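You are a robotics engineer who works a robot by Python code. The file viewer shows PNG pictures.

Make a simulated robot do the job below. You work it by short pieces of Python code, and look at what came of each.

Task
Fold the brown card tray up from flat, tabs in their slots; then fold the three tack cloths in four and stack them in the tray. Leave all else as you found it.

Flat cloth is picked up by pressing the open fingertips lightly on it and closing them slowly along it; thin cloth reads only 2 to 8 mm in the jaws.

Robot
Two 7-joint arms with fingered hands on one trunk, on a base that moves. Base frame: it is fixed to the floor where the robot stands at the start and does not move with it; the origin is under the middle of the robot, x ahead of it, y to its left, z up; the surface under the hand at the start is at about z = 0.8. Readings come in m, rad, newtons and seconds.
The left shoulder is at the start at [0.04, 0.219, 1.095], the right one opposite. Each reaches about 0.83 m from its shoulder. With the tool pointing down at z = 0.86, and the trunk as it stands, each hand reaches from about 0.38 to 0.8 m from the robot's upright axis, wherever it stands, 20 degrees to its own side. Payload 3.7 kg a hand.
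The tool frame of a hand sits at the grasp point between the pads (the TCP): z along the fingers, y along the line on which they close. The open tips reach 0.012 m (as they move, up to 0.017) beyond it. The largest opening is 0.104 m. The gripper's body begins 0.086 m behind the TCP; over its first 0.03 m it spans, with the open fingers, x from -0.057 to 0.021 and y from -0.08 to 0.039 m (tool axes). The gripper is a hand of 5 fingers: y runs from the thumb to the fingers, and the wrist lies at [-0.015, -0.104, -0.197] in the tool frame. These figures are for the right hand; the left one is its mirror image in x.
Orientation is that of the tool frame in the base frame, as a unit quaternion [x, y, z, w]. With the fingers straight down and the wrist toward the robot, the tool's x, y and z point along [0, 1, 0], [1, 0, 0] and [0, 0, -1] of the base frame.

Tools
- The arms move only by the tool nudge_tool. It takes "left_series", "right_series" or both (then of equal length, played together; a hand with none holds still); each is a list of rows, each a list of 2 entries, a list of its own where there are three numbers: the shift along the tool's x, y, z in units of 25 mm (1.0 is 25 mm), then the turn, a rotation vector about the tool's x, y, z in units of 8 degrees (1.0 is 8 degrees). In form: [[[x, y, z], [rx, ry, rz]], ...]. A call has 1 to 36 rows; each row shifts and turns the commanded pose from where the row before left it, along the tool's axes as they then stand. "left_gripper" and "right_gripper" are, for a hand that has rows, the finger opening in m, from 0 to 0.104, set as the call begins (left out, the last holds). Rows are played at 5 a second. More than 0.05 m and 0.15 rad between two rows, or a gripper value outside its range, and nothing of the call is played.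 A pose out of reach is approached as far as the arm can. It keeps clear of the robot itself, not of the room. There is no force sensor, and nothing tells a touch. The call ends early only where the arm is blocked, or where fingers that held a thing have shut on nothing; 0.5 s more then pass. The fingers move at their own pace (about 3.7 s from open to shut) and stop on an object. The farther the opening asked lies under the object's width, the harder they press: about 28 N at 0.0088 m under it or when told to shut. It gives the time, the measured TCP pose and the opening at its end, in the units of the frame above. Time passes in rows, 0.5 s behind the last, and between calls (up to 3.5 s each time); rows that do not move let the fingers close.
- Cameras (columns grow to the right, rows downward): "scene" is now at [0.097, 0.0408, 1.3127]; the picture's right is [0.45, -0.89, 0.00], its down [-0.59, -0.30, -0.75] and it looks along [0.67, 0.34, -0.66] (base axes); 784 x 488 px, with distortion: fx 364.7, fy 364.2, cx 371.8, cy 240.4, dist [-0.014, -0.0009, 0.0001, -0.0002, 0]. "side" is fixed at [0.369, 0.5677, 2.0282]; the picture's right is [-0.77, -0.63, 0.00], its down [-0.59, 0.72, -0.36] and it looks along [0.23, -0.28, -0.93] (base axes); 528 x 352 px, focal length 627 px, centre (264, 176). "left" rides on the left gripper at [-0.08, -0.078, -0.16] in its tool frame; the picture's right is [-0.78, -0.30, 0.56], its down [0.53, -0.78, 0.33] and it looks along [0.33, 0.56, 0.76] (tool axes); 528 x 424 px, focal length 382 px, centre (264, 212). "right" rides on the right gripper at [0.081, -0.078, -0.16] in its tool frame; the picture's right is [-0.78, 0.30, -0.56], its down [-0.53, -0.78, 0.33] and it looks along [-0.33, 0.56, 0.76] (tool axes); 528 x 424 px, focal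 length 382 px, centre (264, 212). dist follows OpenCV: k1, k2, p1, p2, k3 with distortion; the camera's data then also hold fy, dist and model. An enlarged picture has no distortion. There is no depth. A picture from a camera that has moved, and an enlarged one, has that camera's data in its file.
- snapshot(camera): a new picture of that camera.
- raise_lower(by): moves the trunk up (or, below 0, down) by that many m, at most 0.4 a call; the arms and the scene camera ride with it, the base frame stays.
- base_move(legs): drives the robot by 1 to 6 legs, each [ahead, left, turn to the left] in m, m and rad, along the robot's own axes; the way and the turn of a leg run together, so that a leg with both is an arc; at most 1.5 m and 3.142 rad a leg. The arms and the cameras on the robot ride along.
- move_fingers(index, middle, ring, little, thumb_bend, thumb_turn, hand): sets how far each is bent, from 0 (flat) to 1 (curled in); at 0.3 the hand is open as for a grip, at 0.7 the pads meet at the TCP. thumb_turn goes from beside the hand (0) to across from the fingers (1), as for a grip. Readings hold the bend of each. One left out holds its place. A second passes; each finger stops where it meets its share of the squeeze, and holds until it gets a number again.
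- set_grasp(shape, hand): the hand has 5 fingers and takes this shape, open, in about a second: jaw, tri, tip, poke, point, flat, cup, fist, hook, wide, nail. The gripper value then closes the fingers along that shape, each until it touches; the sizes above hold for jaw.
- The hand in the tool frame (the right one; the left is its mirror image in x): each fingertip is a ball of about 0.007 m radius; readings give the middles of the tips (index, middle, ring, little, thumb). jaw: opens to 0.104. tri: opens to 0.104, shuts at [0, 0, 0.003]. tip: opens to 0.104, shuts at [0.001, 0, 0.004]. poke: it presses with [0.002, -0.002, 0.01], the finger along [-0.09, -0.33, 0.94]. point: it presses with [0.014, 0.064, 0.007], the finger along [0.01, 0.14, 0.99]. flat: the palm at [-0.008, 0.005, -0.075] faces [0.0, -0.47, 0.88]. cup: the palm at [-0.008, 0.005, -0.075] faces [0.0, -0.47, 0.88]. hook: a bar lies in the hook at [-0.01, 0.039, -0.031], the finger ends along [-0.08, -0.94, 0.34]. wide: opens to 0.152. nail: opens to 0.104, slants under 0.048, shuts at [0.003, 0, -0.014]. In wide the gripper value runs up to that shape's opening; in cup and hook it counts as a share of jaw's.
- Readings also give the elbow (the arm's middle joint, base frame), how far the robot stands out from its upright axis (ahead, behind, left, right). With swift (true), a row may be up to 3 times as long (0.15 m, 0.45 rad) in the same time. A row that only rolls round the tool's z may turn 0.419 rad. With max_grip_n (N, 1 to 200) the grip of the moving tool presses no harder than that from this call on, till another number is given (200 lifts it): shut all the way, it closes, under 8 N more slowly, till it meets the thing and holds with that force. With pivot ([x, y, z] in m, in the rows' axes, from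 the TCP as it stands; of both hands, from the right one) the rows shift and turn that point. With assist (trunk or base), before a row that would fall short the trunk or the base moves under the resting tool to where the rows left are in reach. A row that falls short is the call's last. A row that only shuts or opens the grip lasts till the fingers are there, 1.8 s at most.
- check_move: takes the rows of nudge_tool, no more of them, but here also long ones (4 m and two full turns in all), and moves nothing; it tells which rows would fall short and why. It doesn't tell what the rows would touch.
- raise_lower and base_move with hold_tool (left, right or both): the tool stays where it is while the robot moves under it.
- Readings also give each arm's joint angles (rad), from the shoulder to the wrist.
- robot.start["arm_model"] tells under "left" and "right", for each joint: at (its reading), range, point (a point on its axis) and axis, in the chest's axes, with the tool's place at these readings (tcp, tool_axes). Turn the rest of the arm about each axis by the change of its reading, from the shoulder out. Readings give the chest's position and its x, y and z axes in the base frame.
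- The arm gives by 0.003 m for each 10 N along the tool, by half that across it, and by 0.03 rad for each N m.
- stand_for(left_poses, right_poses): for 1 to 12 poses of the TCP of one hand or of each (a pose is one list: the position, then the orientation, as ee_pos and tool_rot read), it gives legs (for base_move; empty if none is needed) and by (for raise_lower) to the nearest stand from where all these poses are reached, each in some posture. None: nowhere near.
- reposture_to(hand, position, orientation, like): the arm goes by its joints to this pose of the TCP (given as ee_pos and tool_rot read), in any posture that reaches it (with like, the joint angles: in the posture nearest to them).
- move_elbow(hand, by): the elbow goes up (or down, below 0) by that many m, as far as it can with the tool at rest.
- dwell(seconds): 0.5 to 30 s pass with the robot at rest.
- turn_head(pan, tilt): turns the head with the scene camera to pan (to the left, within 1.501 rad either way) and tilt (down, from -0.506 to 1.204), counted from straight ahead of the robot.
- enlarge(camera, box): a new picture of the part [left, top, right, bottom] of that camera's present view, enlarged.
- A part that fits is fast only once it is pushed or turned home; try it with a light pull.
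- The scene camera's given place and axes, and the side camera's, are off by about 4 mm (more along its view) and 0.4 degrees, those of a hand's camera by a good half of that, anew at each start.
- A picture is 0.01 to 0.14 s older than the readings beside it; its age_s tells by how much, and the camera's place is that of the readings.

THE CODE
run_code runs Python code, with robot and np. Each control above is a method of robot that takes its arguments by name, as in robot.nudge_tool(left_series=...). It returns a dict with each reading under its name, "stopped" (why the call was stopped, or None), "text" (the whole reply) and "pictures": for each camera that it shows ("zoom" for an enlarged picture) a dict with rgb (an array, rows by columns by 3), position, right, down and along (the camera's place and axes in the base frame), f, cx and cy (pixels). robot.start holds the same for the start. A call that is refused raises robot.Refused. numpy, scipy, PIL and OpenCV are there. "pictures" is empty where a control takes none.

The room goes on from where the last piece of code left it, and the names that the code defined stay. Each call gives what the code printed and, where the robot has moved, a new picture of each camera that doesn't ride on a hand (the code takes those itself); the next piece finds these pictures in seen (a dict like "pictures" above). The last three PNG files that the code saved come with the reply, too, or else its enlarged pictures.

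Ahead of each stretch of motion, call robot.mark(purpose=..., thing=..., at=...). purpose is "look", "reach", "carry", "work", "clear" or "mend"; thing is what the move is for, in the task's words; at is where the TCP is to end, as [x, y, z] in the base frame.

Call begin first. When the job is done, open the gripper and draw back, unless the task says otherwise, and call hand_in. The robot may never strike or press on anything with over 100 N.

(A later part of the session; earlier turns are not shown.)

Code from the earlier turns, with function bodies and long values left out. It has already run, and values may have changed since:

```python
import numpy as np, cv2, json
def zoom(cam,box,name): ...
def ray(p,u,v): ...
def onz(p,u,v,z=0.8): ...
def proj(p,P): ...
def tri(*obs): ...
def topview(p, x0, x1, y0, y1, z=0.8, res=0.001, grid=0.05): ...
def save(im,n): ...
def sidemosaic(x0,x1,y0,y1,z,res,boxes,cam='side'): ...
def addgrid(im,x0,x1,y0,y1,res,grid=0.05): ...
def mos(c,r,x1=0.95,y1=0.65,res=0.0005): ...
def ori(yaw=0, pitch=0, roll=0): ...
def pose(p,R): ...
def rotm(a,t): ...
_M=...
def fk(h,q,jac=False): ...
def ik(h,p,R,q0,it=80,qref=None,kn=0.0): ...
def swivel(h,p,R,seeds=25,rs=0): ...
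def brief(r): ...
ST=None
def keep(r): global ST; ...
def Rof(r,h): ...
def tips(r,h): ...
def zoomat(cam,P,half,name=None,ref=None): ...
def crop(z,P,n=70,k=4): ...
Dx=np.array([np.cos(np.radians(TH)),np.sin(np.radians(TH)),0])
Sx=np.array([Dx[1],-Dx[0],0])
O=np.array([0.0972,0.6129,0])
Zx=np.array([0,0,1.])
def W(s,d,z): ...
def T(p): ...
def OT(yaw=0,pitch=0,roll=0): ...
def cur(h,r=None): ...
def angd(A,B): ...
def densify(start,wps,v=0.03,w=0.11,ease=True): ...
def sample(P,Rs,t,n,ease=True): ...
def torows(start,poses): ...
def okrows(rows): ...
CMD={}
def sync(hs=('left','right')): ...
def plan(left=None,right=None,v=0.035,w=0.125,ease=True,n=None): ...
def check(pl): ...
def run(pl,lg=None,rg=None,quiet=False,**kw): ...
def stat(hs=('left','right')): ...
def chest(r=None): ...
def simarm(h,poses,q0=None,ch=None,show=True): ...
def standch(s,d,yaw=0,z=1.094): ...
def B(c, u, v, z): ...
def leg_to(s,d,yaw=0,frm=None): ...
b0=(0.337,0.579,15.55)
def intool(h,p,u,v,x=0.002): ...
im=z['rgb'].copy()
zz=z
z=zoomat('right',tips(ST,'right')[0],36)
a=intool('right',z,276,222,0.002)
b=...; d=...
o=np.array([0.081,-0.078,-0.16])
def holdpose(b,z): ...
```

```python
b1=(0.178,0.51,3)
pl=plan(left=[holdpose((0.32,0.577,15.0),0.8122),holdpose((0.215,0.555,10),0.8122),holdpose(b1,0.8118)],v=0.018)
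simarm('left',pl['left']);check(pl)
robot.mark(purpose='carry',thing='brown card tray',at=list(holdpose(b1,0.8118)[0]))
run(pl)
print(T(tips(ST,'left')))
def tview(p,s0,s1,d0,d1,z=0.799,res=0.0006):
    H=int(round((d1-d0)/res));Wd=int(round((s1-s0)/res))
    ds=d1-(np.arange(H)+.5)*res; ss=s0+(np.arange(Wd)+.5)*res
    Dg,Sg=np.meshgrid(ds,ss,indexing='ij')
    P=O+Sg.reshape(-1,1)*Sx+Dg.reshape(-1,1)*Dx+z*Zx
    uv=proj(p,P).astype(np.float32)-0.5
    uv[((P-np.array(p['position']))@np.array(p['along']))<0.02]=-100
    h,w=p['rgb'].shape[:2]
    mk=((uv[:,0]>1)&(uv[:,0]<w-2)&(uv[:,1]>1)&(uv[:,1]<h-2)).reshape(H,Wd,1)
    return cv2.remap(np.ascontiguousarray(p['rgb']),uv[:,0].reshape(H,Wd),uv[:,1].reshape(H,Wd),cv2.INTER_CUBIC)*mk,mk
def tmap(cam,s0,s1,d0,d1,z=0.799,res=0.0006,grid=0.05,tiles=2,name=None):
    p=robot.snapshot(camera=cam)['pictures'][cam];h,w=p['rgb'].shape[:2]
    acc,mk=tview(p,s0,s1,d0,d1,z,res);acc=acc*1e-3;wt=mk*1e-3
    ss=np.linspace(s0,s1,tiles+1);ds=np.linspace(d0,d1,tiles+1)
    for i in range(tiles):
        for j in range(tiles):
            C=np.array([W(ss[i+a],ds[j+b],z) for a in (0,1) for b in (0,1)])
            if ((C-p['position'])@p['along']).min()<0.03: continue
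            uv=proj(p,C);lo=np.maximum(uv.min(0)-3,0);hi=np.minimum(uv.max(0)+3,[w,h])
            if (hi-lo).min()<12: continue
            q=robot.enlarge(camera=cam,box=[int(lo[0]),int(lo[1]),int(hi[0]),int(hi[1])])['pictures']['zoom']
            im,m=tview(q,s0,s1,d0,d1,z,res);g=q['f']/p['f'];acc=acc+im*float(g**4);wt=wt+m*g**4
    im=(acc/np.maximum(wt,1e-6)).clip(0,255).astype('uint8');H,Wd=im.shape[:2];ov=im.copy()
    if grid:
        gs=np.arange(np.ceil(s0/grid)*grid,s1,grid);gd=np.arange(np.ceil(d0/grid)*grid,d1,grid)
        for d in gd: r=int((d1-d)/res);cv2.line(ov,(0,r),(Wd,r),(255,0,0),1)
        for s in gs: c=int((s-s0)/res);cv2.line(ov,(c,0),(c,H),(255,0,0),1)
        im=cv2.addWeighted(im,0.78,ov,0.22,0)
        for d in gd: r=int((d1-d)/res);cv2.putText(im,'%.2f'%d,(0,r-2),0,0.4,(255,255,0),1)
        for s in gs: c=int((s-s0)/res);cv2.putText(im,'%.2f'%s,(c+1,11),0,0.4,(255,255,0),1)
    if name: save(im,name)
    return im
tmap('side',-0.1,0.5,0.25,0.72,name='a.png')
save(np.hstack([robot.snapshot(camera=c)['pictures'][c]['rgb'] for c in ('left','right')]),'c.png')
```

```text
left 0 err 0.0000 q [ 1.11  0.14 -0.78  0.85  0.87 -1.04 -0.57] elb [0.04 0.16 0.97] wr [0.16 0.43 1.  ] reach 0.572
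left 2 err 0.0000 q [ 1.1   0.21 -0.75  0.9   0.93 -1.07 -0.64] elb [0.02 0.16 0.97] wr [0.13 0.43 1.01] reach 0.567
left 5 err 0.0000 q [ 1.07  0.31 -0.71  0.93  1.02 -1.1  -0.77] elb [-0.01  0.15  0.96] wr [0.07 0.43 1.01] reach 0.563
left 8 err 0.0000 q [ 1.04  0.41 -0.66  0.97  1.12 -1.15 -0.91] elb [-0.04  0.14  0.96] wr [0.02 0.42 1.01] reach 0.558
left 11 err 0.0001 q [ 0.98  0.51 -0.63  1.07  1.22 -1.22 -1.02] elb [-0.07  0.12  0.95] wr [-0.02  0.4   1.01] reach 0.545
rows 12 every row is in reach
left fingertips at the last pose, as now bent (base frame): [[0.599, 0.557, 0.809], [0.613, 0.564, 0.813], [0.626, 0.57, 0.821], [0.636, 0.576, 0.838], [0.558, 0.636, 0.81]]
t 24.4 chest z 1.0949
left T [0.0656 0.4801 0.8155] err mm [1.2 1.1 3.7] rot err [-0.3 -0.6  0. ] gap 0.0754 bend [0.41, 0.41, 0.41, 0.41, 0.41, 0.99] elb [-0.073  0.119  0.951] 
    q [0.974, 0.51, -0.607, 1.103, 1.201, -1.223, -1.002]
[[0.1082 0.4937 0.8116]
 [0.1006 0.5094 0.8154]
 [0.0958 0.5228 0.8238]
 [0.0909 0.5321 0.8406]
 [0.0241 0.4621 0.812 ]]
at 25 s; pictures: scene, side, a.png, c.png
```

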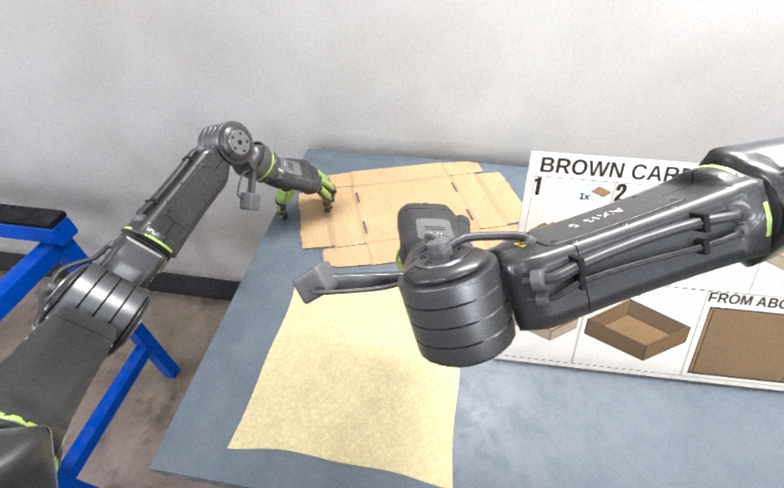

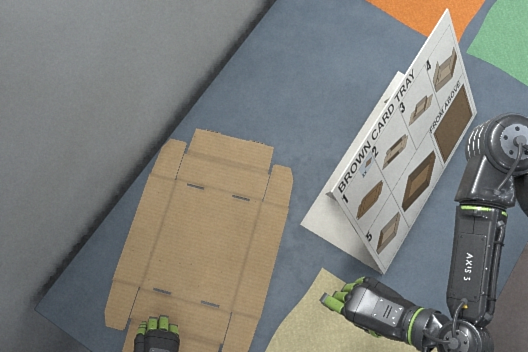

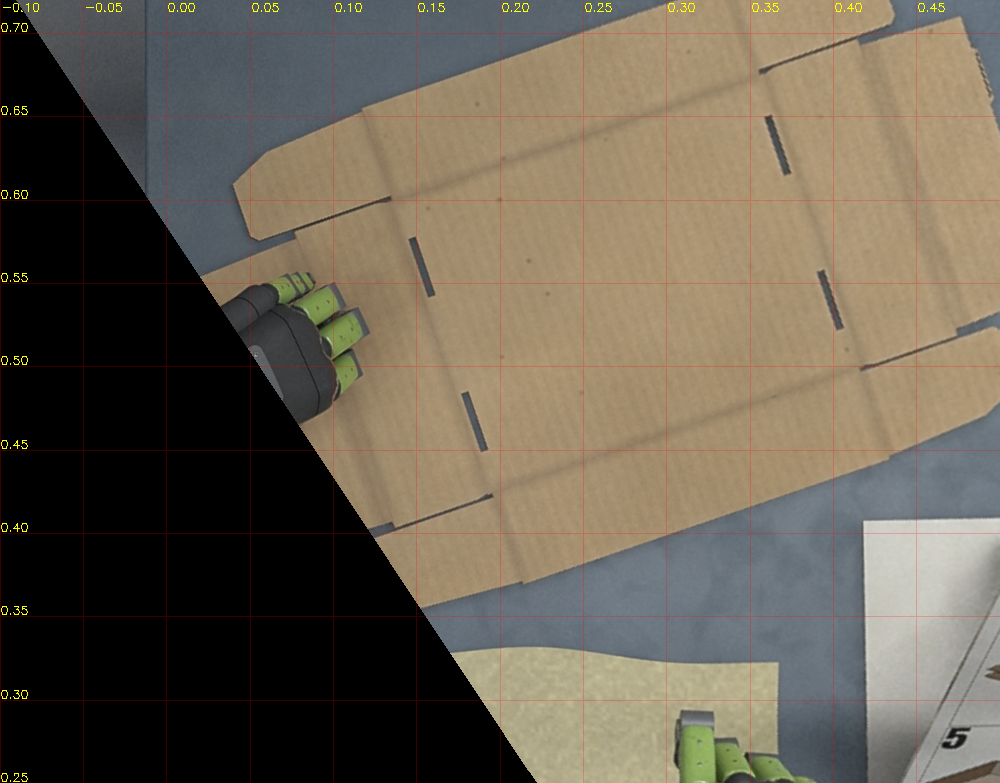

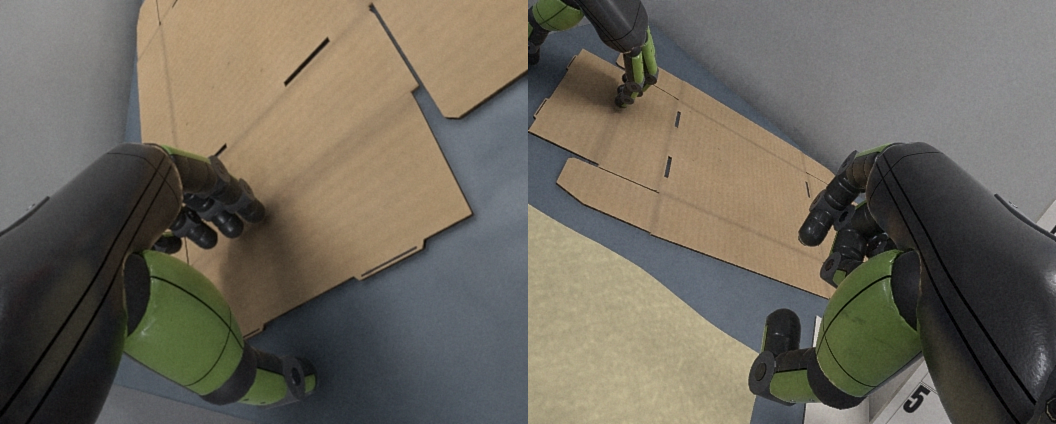

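```python
print(ST['left_fingertips'])
b2=(0.2757,0.550,18.8)
def at(P,R,a): return (np.array(P)-R@np.array(a),R)
# board as point cloud (face + top edge)
BL=T([0.3529,0.2144,0.797]);TLc=T([0.5037,0.2353,1.056]);print(BL,TLc)
board=np.array([W(s,BL[1]+(TLc[1]-BL[1])*k,0.797+0.259*k) for s in np.linspace(0.417,0.842,44) for k in np.linspace(0,1,31)])
def segd(Pts,a,b):
    ab=b-a;t=np.clip((Pts-a)@ab/(ab@ab),0,1);return np.linalg.norm(Pts-a-t[:,None]*ab,axis=1).min()
def caps(h,p,R,J):
    m=1 if h=='right' else -1;X=lambda x,y,z:p+R@[m*x,y,z]
    return {'upper':(J[1],J[3],0.06),'fore':(J[3],J[5],0.045),'wrist':(X(-0.015,-0.128,-0.229),X(-0.015,-0.07,-0.15),0.042),
      'palm':(X(-0.018,-0.05,-0.125),X(-0.018,0.01,-0.085),0.04),'fing':(X(-0.018,0.03,-0.065),X(-0.018,0.035,-0.025),0.04),'cam':(X(0.02,-0.09,-0.175),X(0.085,-0.08,-0.165),0.022)}
def clear(h,poses,q0=None,ch=None,obs=None):
    res=simarm(h,poses,q0,ch,False);best={};low=9
    for (p,R),(q,e,J) in zip(poses,res):
        for k,(a,b,r) in caps(h,p,R,J).items():
            best[k]=min(best.get(k,9),segd(board if obs is None else obs,a,b)-r)
        low=min(low,J[3][2])
    lo,hi=_M[h]['rng'].T
    print(h,'board clearance',{k:round(float(v),3) for k,v in best.items()},'lowest elbow %.2f'%low,'max err %.4f'%max(r[1] for r in res),'limit margin %.2f'%min(np.minimum(r[0]-lo,hi-r[0]).min() for r in res))
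    return res
TH_N=np.array([0.0018,-0.0262,-0.015])
def hold2(z,b=b2): return (B(b,-0.15,0.0,z),OT(b[2]-85,1,12))
us=-0.045
Rs=OT(b2[2]-10,12)
arc=[at(B(b2,us,-0.0925-0.052*np.cos(a)-0.009*np.sin(a),0.805+0.052*np.sin(a)-0.009*np.cos(a)+0.012*(a==0)),Rs,TH_N) for a in np.radians([0,30,60,90,125])]
pl=plan(left=[(CMD['left'][0]+[0.003,-0.008,0.014],CMD['left'][1]),hold2(0.828),hold2(0.8105)],right=[at(B(b2,us,-0.168,0.832),Rs,TH_N)],v=0.022)
clear('left',pl['left']);clear('right',pl['right']+arc);simarm('left',pl['left'][-1:])
check(pl)
check({'left':pl['left'][1::2]+[pl['left'][-1]]*5,'right':pl['right'][1::2]+arc})
```

```text
[[-0.0066, 0.0442, 0.0036], [0.0112, 0.044, 0.0042], [0.027, 0.0455, -0.0004], [0.0414, 0.0454, -0.0141], [0.0004, -0.0454, 0.0025]]
[0.4221 0.2145 0.797 ] [0.4164 0.3666 1.056 ]
left board clearance {'upper': 0.397, 'fore': 0.334, 'wrist': 0.321, 'palm': 0.296, 'fing': 0.294, 'cam': 0.292} lowest elbow 0.95 max err 0.0001 limit margin 0.74
right board clearance {'upper': 0.104, 'fore': 0.023, 'wrist': 0.059, 'palm': 0.064, 'fing': 0.076, 'cam': 0.116} lowest elbow 1.07 max err 0.0001 limit margin 0.23
left 0 err 0.0000 q [ 1.07  0.33 -0.67  0.91  1.16 -1.2  -1.  ] elb [-0.02  0.15  0.96] wr [0.05 0.43 1.  ] reach 0.566
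rows 11 every row is in reach
left fingertips at the last pose, as now bent (base frame): [[0.627, 0.488, 0.807], [0.641, 0.497, 0.811], [0.655, 0.503, 0.818], [0.665, 0.508, 0.835], [0.588, 0.569, 0.808]]
right fingertips at the last pose, as now bent (base frame): [[0.549, 0.377, 0.842], [0.518, 0.358, 0.869], [0.517, 0.341, 0.876], [0.517, 0.33, 0.881], [0.5, 0.365, 0.833]]
rows 10 every row is in reach
left fingertips at the last pose, as now bent (base frame): [[0.627, 0.489, 0.808], [0.641, 0.497, 0.811], [0.655, 0.503, 0.818], [0.665, 0.508, 0.835], [0.588, 0.569, 0.808]]
right fingertips at the last pose, as now bent (base frame): [[0.638, 0.418, 0.863], [0.607, 0.399, 0.89], [0.606, 0.382, 0.897], [0.607, 0.37, 0.902], [0.589, 0.405, 0.854]]
at 25 s; pictures: scene, side
```

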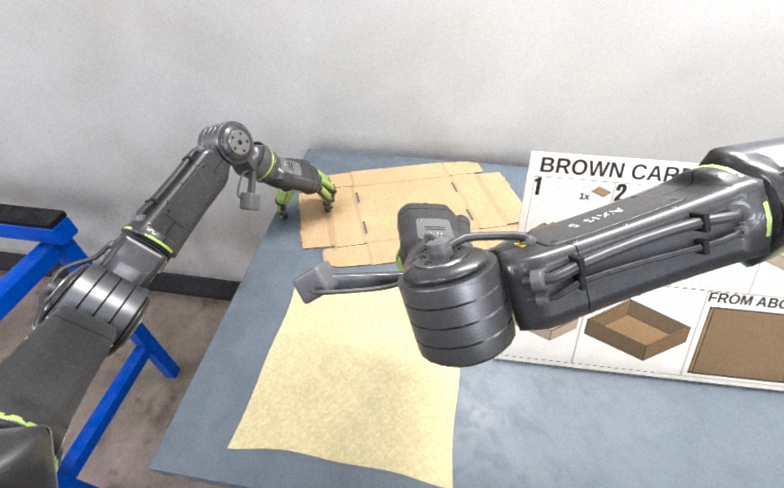

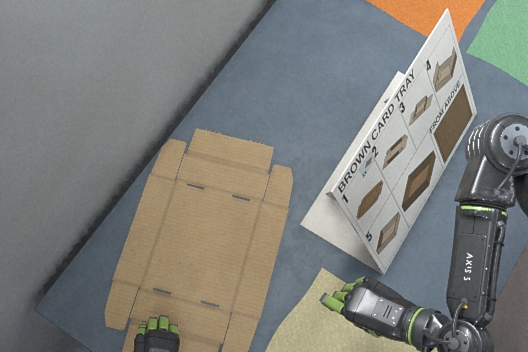

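```python
us=-0.052
pl=plan(left=[(CMD['left'][0]+[0.003,-0.008,0.014],CMD['left'][1]),hold2(0.828),hold2(0.809)+(0.01,)],right=[at(B(b2,us,-0.168,0.826),Rs,TH_N)],v=0.022)
robot.mark(purpose='mend',thing='brown card tray',at=list(hold2(0.809)[0]))
run(pl)
print(ST['left_fingertips']);print(T(tips(ST,'left')));print(T(tips(ST,'right')))
zr=zoomat('right',tips(ST,'right')[4],70,'a.png')
zl=zoomat('left',tips(ST,'right')[4],70,'b.png')
tmap('side',-0.0,0.55,0.28,0.72,name='c.png');
```

```text
t 27.1 chest z 1.095
left T [0.1349 0.5027 0.8166] err mm [1.2 1.  7.6] rot err [ 0.1 -0.3 -0.1] gap 0.0756 bend [0.41, 0.41, 0.41, 0.41, 0.41, 0.99] elb [-0.019  0.151  0.966] 
    q [1.077, 0.332, -0.66, 0.922, 1.148, -1.21, -0.986]
right T [0.2784 0.4022 0.8179] err mm [ 0.4 -0.7  1.1] rot err [ 0.  -0.   0.2] gap 0.0362 bend [0.67, 0.93, 0.95, 0.96, 0.46, 1.0] elb [0.583 0.182 1.084] 
    q [1.553, 0.288, -1.894, 1.639, 0.606, -1.082, 1.588]
[[-0.005, 0.0438, 0.0043], [0.0112, 0.044, 0.0042], [0.027, 0.0455, -0.0004], [0.0414, 0.0454, -0.0141], [-0.0005, -0.0461, 0.0026]]
[[0.1768 0.5166 0.8122]
 [0.1706 0.5311 0.8157]
 [0.1661 0.5449 0.8236]
 [0.1613 0.555  0.84  ]
 [0.0927 0.4844 0.8131]]
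[[0.2731 0.4228 0.838 ]
 [0.2895 0.391  0.8639]
 [0.3066 0.3881 0.8703]
 [0.3175 0.3875 0.876 ]
 [0.2811 0.3736 0.8271]]
at 27 s; pictures: scene, side, a.png, b.png, c.png
```

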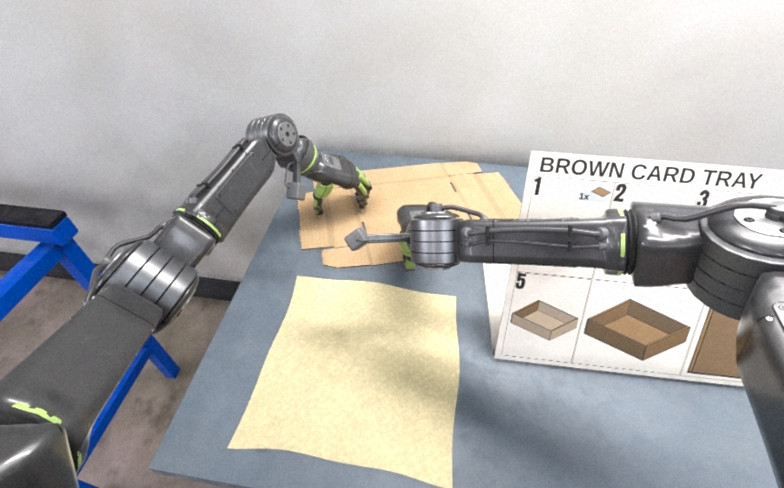

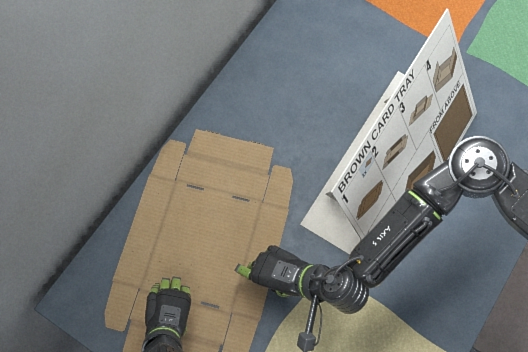

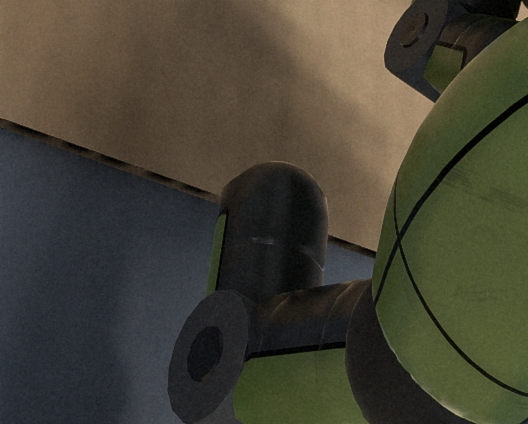

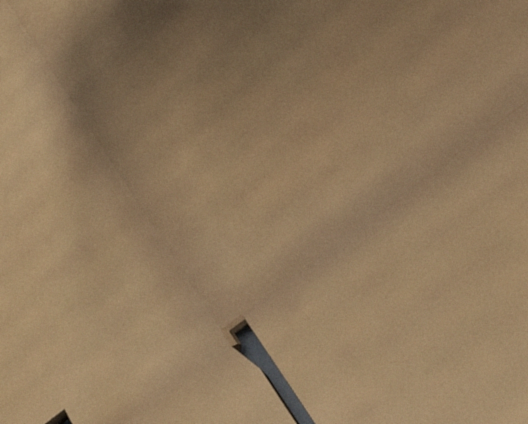

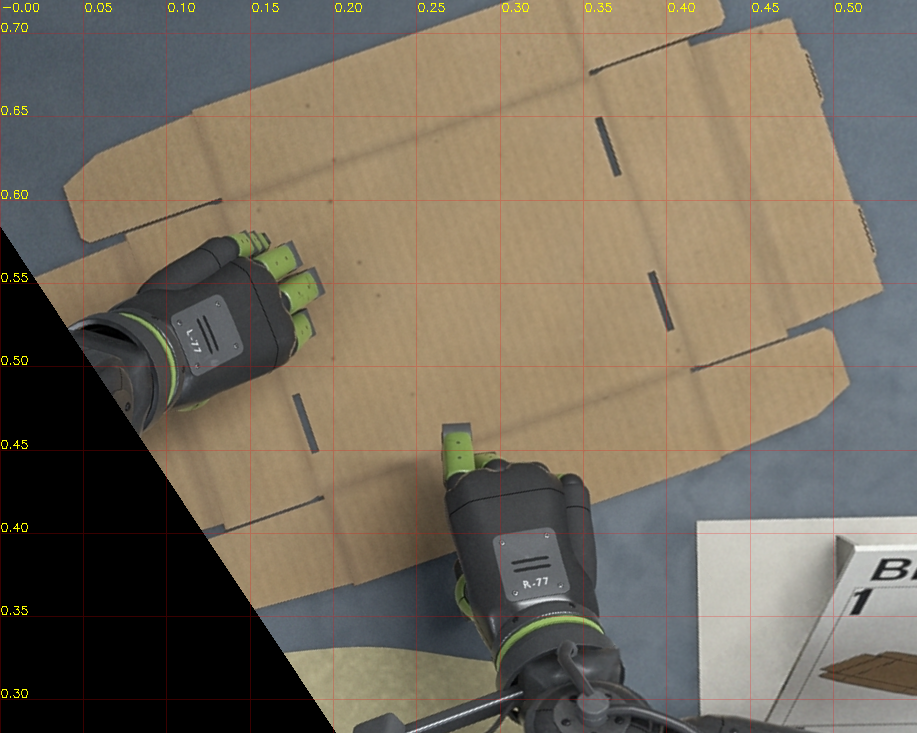

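```python
def Binv(c,P):
    q=T(P);a=np.radians(c[2]);x=q[...,0]-c[0];y=q[...,1]-c[1]
    return np.stack([x*np.cos(a)+y*np.sin(a),-x*np.sin(a)+y*np.cos(a),q[...,2]],-1)
for z in (0.799,0.802,0.805): print([Binv(b2,onz(zr,u,v,z)) for u,v in [(2,119),(215,194),(372,250)]])
print(Binv(b2,tips(ST,'right')[4]))
tgt=at(B(b2,us,-0.168,0.8065),Rs,TH_N)
robot.mark(purpose='reach',thing='brown card tray',at=list(tgt[0]))
run(plan(right=[tgt],v=0.006))
print(ST['right_fingertips'],Binv(b2,tips(ST,'right')[4]))
zr=zoomat('right',tips(ST,'right')[4],50,'a.png')
```

```text
[array([-0.0828, -0.1536,  0.799 ]), array([-0.0428, -0.1539,  0.799 ]), array([-0.0079, -0.1543,  0.799 ])]
[array([-0.084 , -0.1552,  0.802 ]), array([-0.0447, -0.1555,  0.802 ]), array([-0.0104, -0.1558,  0.802 ])]
[array([-0.0851, -0.1568,  0.805 ]), array([-0.0466, -0.157 ,  0.805 ]), array([-0.0129, -0.1574,  0.805 ])]
[-0.0517 -0.1688  0.8271]
t 28.6 chest z 1.0944
right T [0.2779 0.4015 0.7996] err mm [-0.1 -1.4  2.3] rot err [ 0.  -0.   0.2] gap 0.0362 bend [0.67, 0.93, 0.95, 0.96, 0.46, 1.0] elb [0.579 0.183 1.076] 
    q [1.531, 0.276, -1.922, 1.618, 0.572, -1.061, 1.62]
[[0.002, 0.0249, -0.0152], [-0.0092, -0.003, -0.0477], [-0.0256, -0.0071, -0.0551], [-0.0363, -0.0081, -0.0611], [0.0018, -0.0262, -0.015]] [-0.0524 -0.1693  0.8088]
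at 29 s; pictures: scene, side, a.png
```

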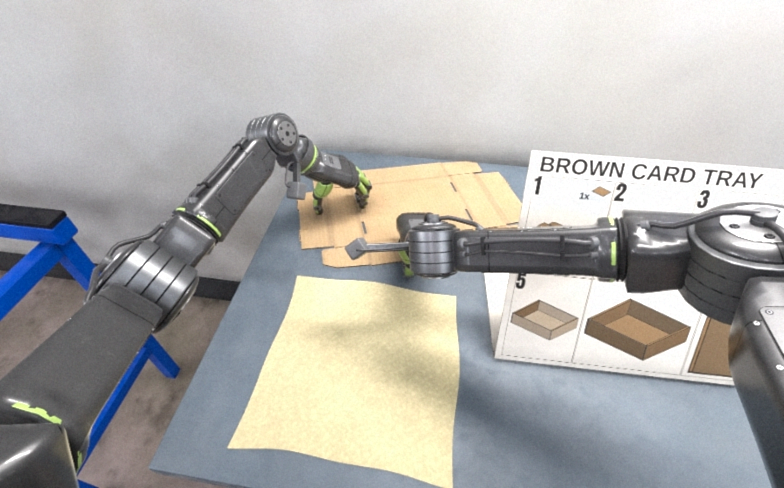

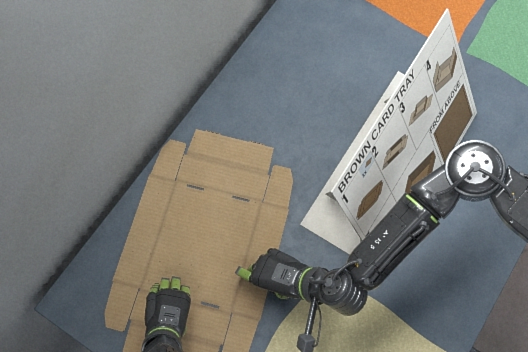

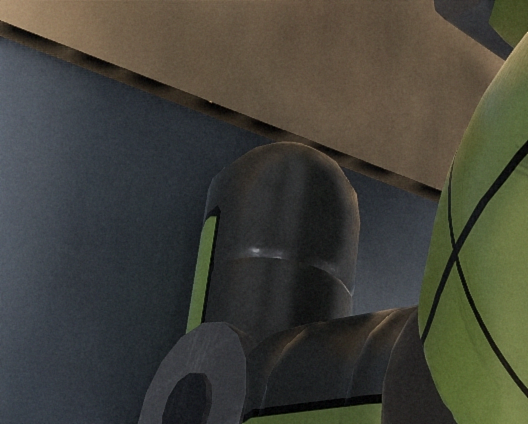

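```python
for z in (0.793,0.796,0.799,0.802): print([Binv(b2,onz(zr,u,v,z)) for u,v in [(0,21),(215,103),(441,192)]])
print('bottom edge',[Binv(b2,onz(zr,u,v,0.796)) for u,v in [(0,39),(215,119)]])
o,d=ray(zr,283,205); P=tips(ST,'right')[4]; Q=o+d*((P-o)@d); print('thumb seen',Binv(b2,Q),Binv(b2,P))
pr=robot.snapshot(camera='right')['pictures']['right']
save(cv2.resize(pr['rgb'],None,fx=2,fy=2,interpolation=cv2.INTER_CUBIC),'a.png')
zs=zoomat('scene',P,41,'b.png')
```

```text
[array([-0.0785, -0.15  ,  0.793 ]), array([-0.0499, -0.1502,  0.793 ]), array([-0.015 , -0.1508,  0.793 ])]
[array([-0.0798, -0.1518,  0.796 ]), array([-0.0518, -0.152 ,  0.796 ]), array([-0.0176, -0.1526,  0.796 ])]
[array([-0.0811, -0.1535,  0.799 ]), array([-0.0537, -0.1537,  0.799 ]), array([-0.0202, -0.1543,  0.799 ])]
[array([-0.0824, -0.1553,  0.802 ]), array([-0.0556, -0.1555,  0.802 ]), array([-0.0228, -0.1561,  0.802 ])]
bottom edge [array([-0.0794, -0.1538,  0.796 ]), array([-0.0516, -0.1539,  0.796 ])]
thumb seen [-0.0513 -0.1686  0.81  ] [-0.0524 -0.1693  0.8088]
at 29 s; pictures: a.png, b.png
```

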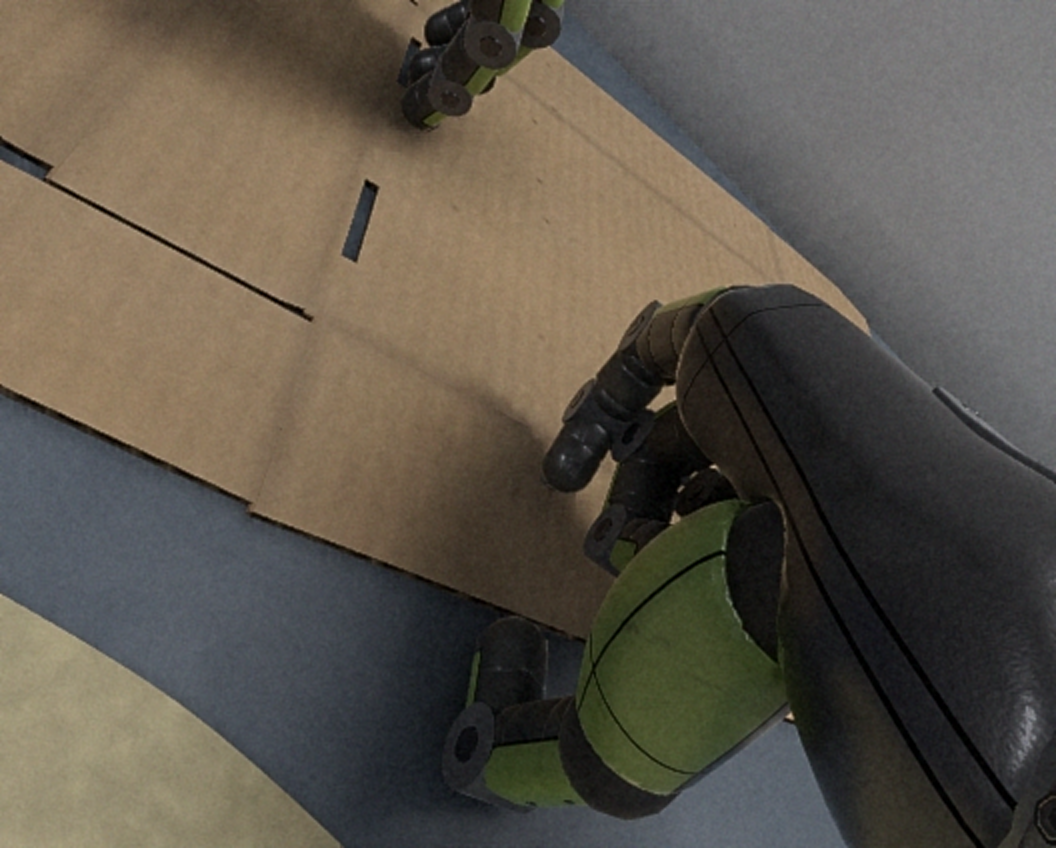

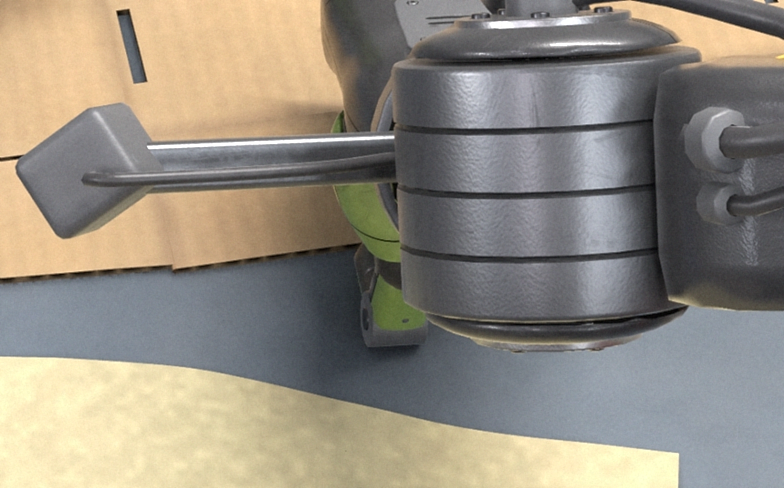

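```python
for z in (0.796,0.799,0.802,0.805):
    a,b,c=[Binv(b2,onz(pr,u/2,v/2,z)) for u,v in [(250,514),(312,318),(49,178)]]; print(z,a,b,np.linalg.norm(a-b),np.linalg.norm(b-c))
tgt=at(B(b2,us,-0.164,0.8035),Rs,TH_N)
run(plan(right=[tgt],v=0.004))
print(ST['right_fingertips'],Binv(b2,tips(ST,'right')[4]))
zr=zoomat('right',tips(ST,'right')[4],50,'a.png')
```

```text
0.796 [-0.11   -0.1523  0.796 ] [-0.1101 -0.0924  0.796 ] 0.059877120357506655 0.0637840645949278
0.799 [-0.1107 -0.1541  0.799 ] [-0.1108 -0.0954  0.799 ] 0.05863054602667709 0.062456152077337214
0.802 [-0.1113 -0.1558  0.802 ] [-0.1115 -0.0984  0.802 ] 0.05738397169584786 0.061128239559746875
0.805 [-0.112  -0.1576  0.805 ] [-0.1122 -0.1014  0.805 ] 0.05613739736501835 0.05980032704215645
t 29.4 chest z 1.0946
right T [0.2766 0.4041 0.7991] err mm [-0.1 -2.6  4.8] rot err [0.1 0.1 0.2] gap 0.0359 bend [0.67, 0.93, 0.95, 0.96, 0.47, 1.0] elb [0.577 0.183 1.075] 
    q [1.527, 0.267, -1.918, 1.597, 0.583, -1.049, 1.607]
[[0.002, 0.0249, -0.0152], [-0.0092, -0.003, -0.0477], [-0.0256, -0.0071, -0.0551], [-0.0363, -0.0081, -0.0611], [0.0008, -0.0264, -0.0153]] [-0.0519 -0.1668  0.8086]
at 29 s; pictures: scene, side, a.png
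```

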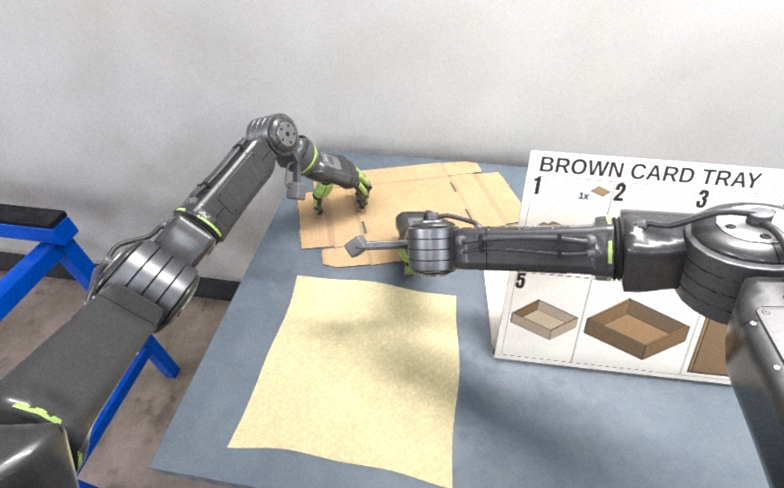

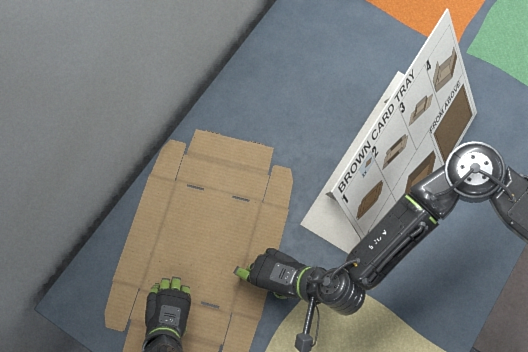

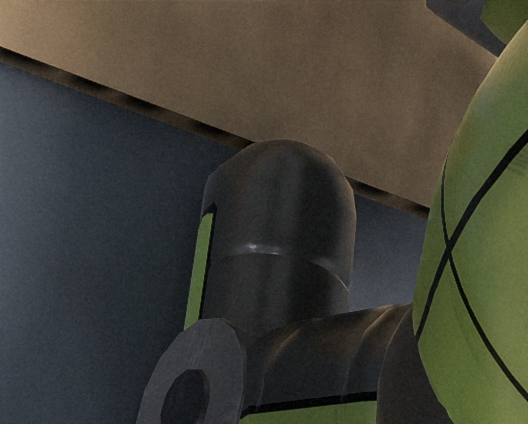

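```python
tgt=at(B(b2,us,-0.155,0.805),Rs,TH_N)
robot.mark(purpose='work',thing='brown card tray',at=list(tgt[0]))
run(plan(right=[tgt],v=0.003))
print(ST['right_fingertips'],Binv(b2,tips(ST,'right')[4]));stat(['left'])
zr=zoomat('right',tips(ST,'right')[4],50,'a.png')
pr=robot.snapshot(camera='right')['pictures']['right']
save(cv2.resize(pr['rgb'],None,fx=2,fy=2,interpolation=cv2.INTER_CUBIC),'b.png')
```

```text
t 30.9 chest z 1.0946
right T [0.2749 0.4129 0.8002] err mm [ 1.  -2.3  4.4] rot err [0.1 0.1 0.3] gap 0.0364 bend [0.67, 0.93, 0.95, 0.96, 0.45, 1.0] elb [0.572 0.184 1.074] 
    q [1.525, 0.253, -1.911, 1.553, 0.599, -1.028, 1.581]
[[0.002, 0.0249, -0.0152], [-0.0092, -0.003, -0.0477], [-0.0256, -0.0071, -0.0551], [-0.0363, -0.0081, -0.0611], [0.0006, -0.027, -0.0156]] [-0.0505 -0.1586  0.8099]
t 30.9 chest z 1.0946
left T [0.1358 0.5027 0.817 ] err mm [2.  1.1 8. ] rot err [ 0.1 -0.4 -0.1] gap 0.064 bend [0.45, 0.43, 0.41, 0.41, 0.46, 1.0] elb [-0.018  0.151  0.966] 
    q [1.08, 0.328, -0.66, 0.911, 1.148, -1.208, -0.991]
at 31 s; pictures: scene, side, a.png, b.png
```

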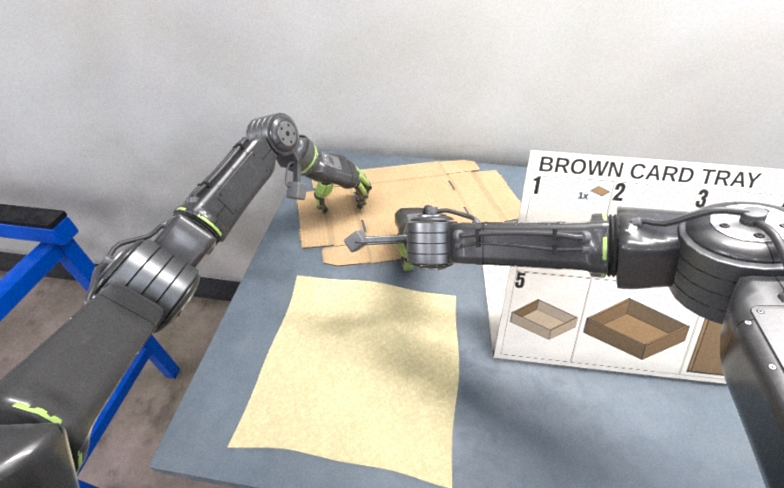

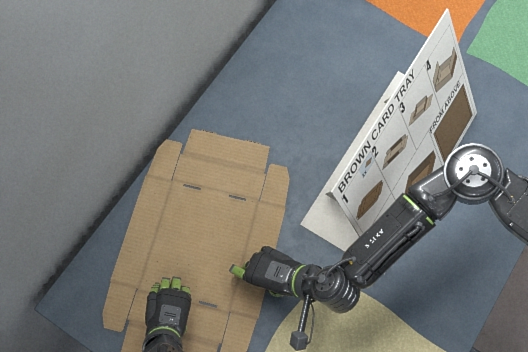

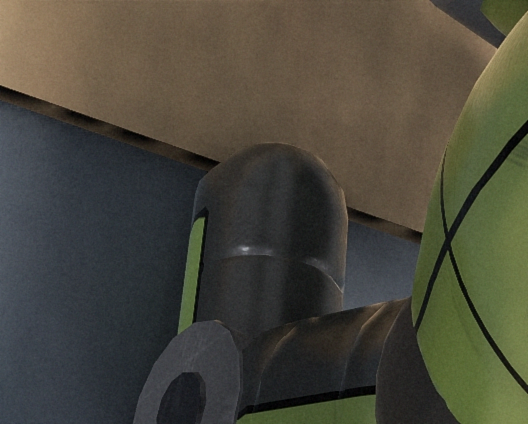

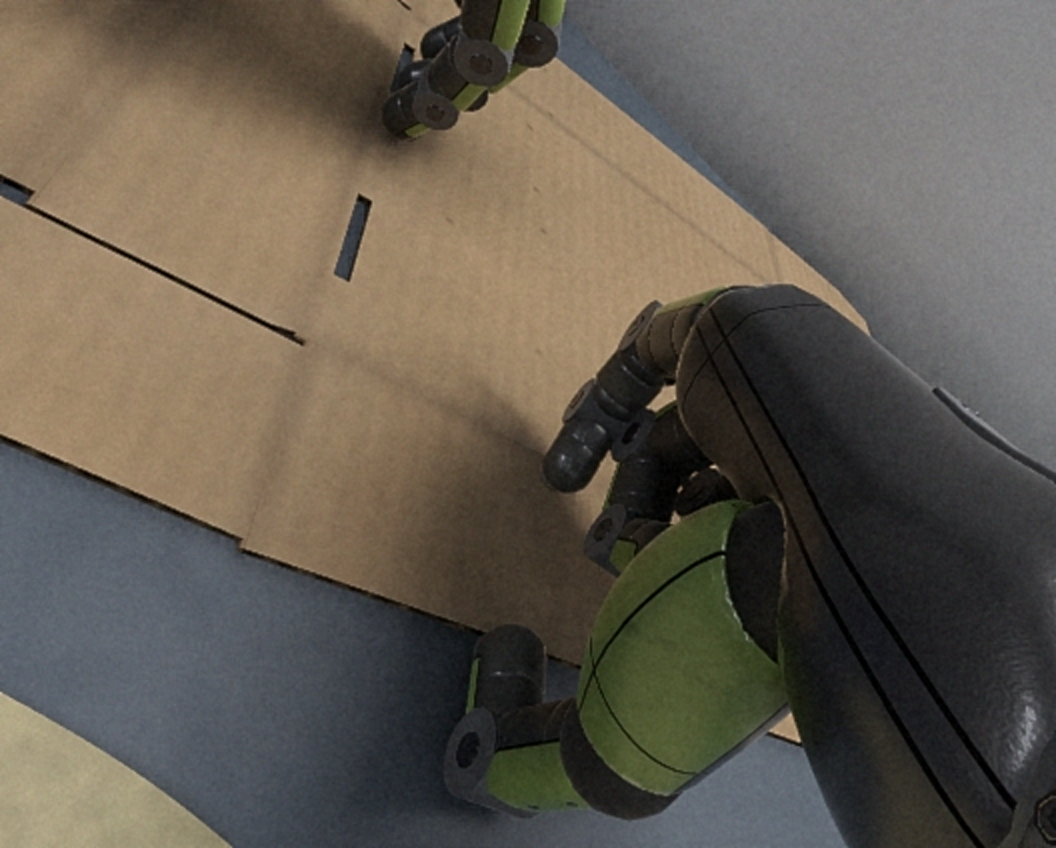

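```python
for z in (0.802,0.804,0.806): print([Binv(b2,onz(zr,u,v,z)) for u,v in [(0,87),(215,161),(420,233)]])
o,d=ray(zr,271,206); P=tips(ST,'right')[4]; Q=o+d*((P-o)@d); print('thumb seen',Binv(b2,Q),Binv(b2,P))
for z in (0.803,0.805):
    a,b,c=[Binv(b2,onz(pr,u/2,v/2,z)) for u,v in [(240,549),(304,343),(29,203)]]; print(z,a,b,c,np.linalg.norm(a-b),np.linalg.norm(b-c))
print(ST['left_fingertips'],T(tips(ST,'left')))
zoomat('side',P,30,'a.png')
zoomat('left',cur('left')[0],110,'b.png')
zs=zoomat('scene',P,41,'c.png')
```

```text
[array([-0.0787, -0.1511,  0.802 ]), array([-0.0523, -0.1509,  0.802 ]), array([-0.0233, -0.1509,  0.802 ])]
[array([-0.0796, -0.1522,  0.804 ]), array([-0.0536, -0.152 ,  0.804 ]), array([-0.025, -0.152,  0.804])]
[array([-0.0805, -0.1532,  0.806 ]), array([-0.0549, -0.1531,  0.806 ]), array([-0.0267, -0.1531,  0.806 ])]
thumb seen [-0.0504 -0.158   0.8103] [-0.0505 -0.1586  0.8099]
0.803 [-0.1102 -0.1521  0.803 ] [-0.1107 -0.0958  0.803 ] [-0.1718 -0.0948  0.803 ] 0.056224058037064165 0.06105587260109156
0.805 [-0.1107 -0.1531  0.805 ] [-0.1112 -0.0977  0.805 ] [-0.1713 -0.0967  0.805 ] 0.05541039583681712 0.06017228544333332
[[-0.0057, 0.0386, 0.0035], [0.011, 0.0422, 0.0042], [0.027, 0.0455, -0.0004], [0.0414, 0.0454, -0.0141], [0.001, -0.0365, 0.0033]] [[0.1731 0.5137 0.8131]
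 [0.1698 0.5302 0.8161]
 [0.1669 0.5449 0.8241]
 [0.1621 0.555  0.8405]
 [0.1017 0.4898 0.8133]]
at 31 s; pictures: a.png, b.png, c.png
```

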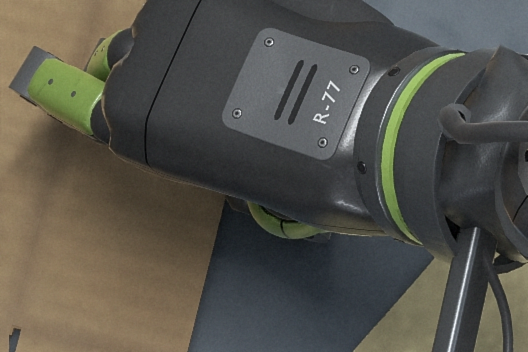

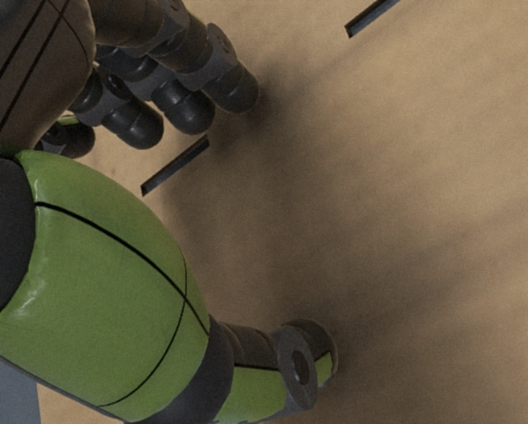

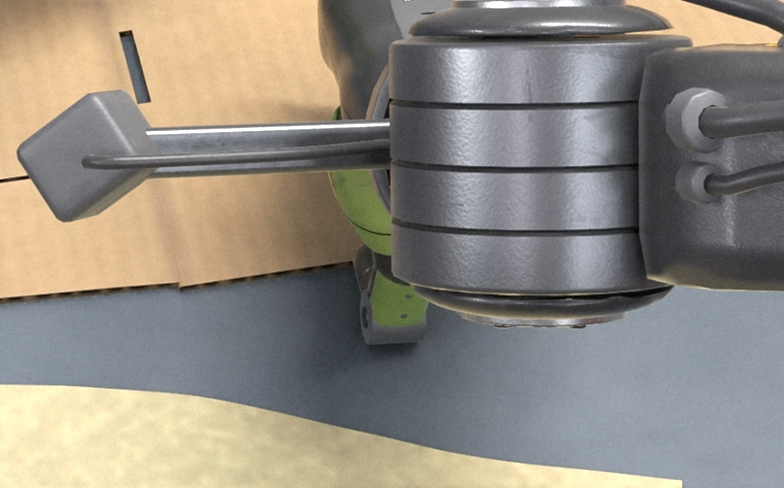

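```python
tgt=at(B(b2,us,-0.149,0.819),Rs,TH_N)
run(plan(right=[at(B(b2,us,-0.153,0.810),Rs,TH_N),tgt],v=0.003))
print(ST['right_fingertips'],Binv(b2,tips(ST,'right')[4]));stat(['left'])
zr=zoomat('right',tips(ST,'right')[4],50,'a.png')
pr=robot.snapshot(camera='right')['pictures']['right']
save(cv2.resize(pr['rgb'],None,fx=2,fy=2,interpolation=cv2.INTER_CUBIC),'b.png')
zs=zoomat('scene',P,41,'c.png')
```

```text
t 32.5 chest z 1.0945
right T [0.2724 0.4204 0.8108] err mm [ 0.5 -0.4  1. ] rot err [ 0.  -0.2  0.2] gap 0.0352 bend [0.67, 0.93, 0.95, 0.96, 0.48, 1.0] elb [0.571 0.184 1.079] 
    q [1.541, 0.251, -1.897, 1.545, 0.618, -1.031, 1.56]
[[0.002, 0.0249, -0.0152], [-0.0092, -0.003, -0.0477], [-0.0256, -0.0071, -0.0551], [-0.0363, -0.0081, -0.0611], [0.0021, -0.025, -0.0151]] [-0.0516 -0.1485  0.8203]
t 32.5 chest z 1.0945
left T [0.1352 0.504  0.8164] err mm [1.5 2.3 7.4] rot err [-0.  -0.5  0. ] gap 0.0728 bend [0.42, 0.42, 0.41, 0.41, 0.42, 1.0] elb [-0.019  0.151  0.966] 
    q [1.079, 0.332, -0.66, 0.918, 1.148, -1.208, -0.988]
at 33 s; pictures: scene, side, a.png, b.png, c.png
```

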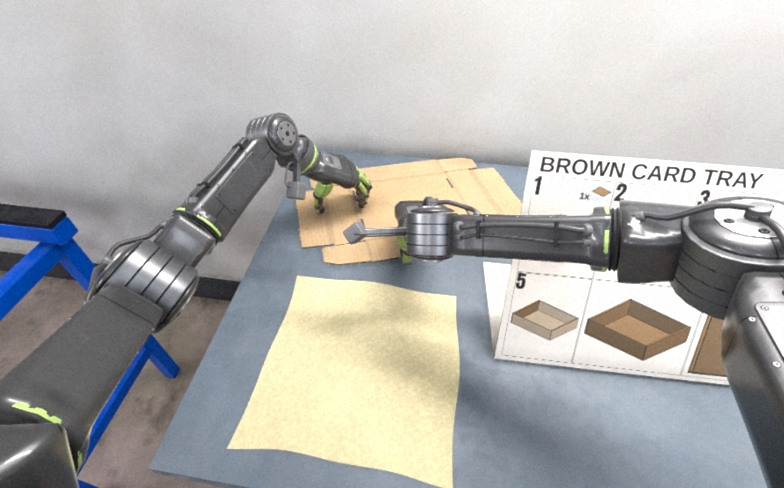

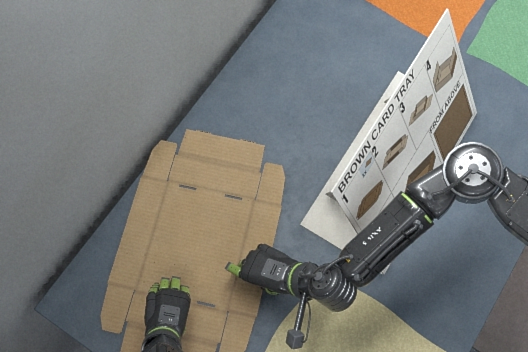

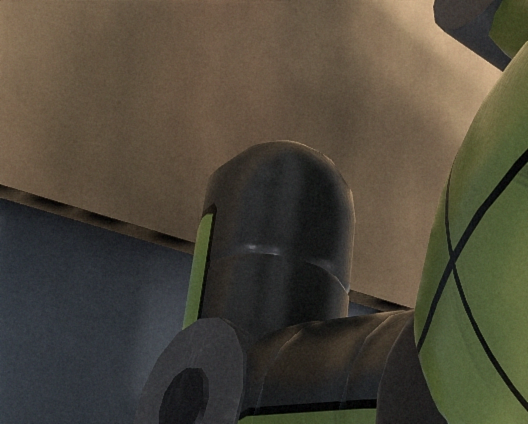

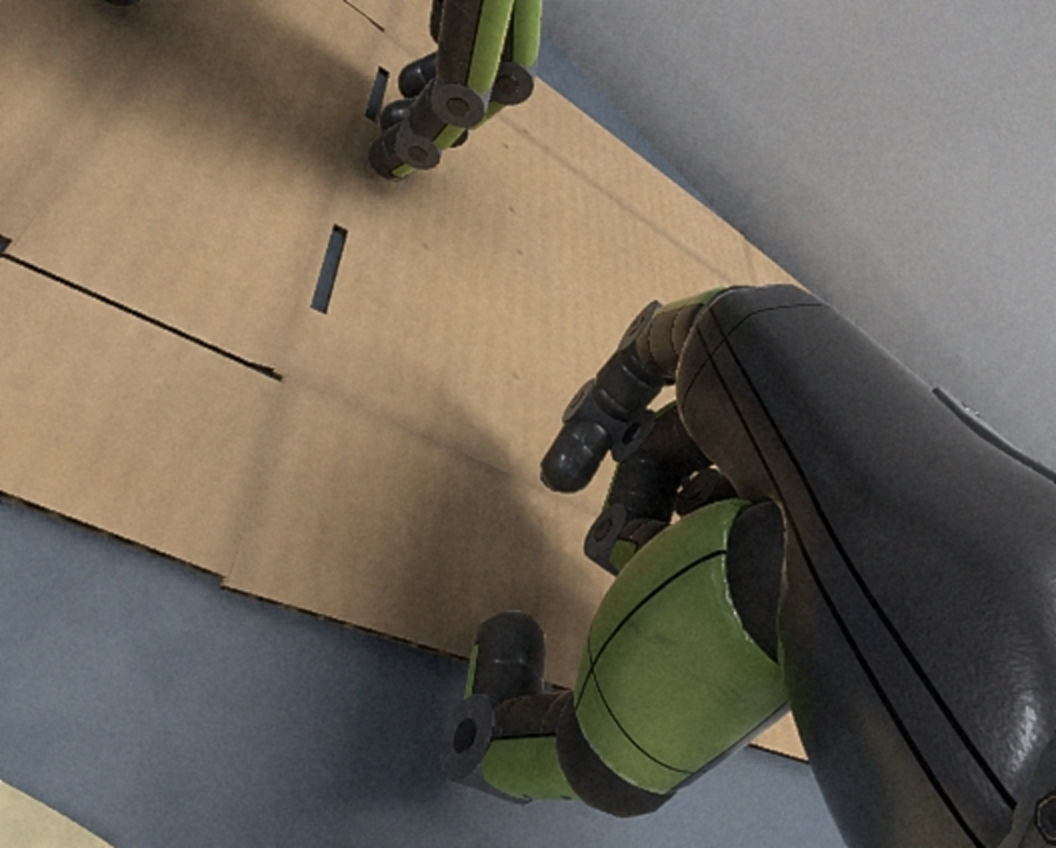

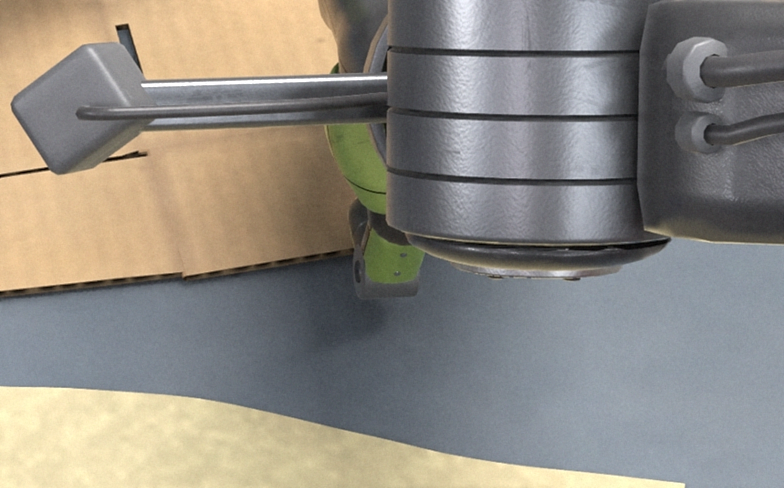

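```python
tgt=(B(b2,us+0.005,-0.215,0.835),OT(b2[2]-3,8))
pl=plan(right=[tgt]);clear('right',pl['right'])
robot.mark(purpose='mend',thing='brown card tray',at=list(tgt[0]))
run(pl)
keep(robot.set_grasp(shape='point',hand='right'));print(ST['right_fingertips'],ST['right_bend']);stat()
zr=zoomat('right',cur('right')[0]+Rof(ST,'right')@[0,0.02,0],130,'a.png')
zs=zoomat('scene',cur('right')[0],60,'b.png')
tmap('side',-0.0,0.55,0.28,0.75,name='c.png');
```

```text
right board clearance {'upper': 0.11, 'fore': 0.041, 'wrist': 0.054, 'palm': 0.046, 'fing': 0.085, 'cam': 0.115} lowest elbow 1.08 max err 0.0000 limit margin 0.58
t 33.9 chest z 1.0929
right T [0.3018 0.3307 0.836 ] err mm [ 1.3 -0.6  1. ] rot err [-0.1  0.1  0. ] gap 0.0361 bend [0.67, 0.93, 0.95, 0.96, 0.46, 1.0] elb [0.628 0.168 1.109] 
    q [1.648, 0.436, -1.913, 1.944, 0.684, -1.108, 1.557]
[[0.0136, 0.0637, -0.0002], [-0.0094, -0.0077, -0.053], [-0.0256, -0.011, -0.0582], [-0.0364, -0.0097, -0.0631], [0.0189, 0.0332, -0.0264]] [0.28, 0.96, 0.97, 0.97, 1.0, 0.59]
t 35.5 chest z 1.0929
left T [0.1351 0.5037 0.8163] err mm [1.4 2.  7.3] rot err [-0.  -0.5  0. ] gap 0.073 bend [0.42, 0.42, 0.41, 0.41, 0.42, 1.0] elb [-0.019  0.152  0.965] 
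    q [1.082, 0.333, -0.663, 0.92, 1.15, -1.21, -0.986]
right T [0.3016 0.3308 0.836 ] err mm [ 1.1 -0.6  1. ] rot err [-0.1  0.1  0. ] gap 0.0 bend [0.28, 0.96, 0.97, 0.97, 1.0, 0.59] elb [0.628 0.168 1.109] 
    q [1.648, 0.436, -1.913, 1.944, 0.686, -1.108, 1.557]
at 35 s; pictures: scene, side, a.png, b.png, c.png
```

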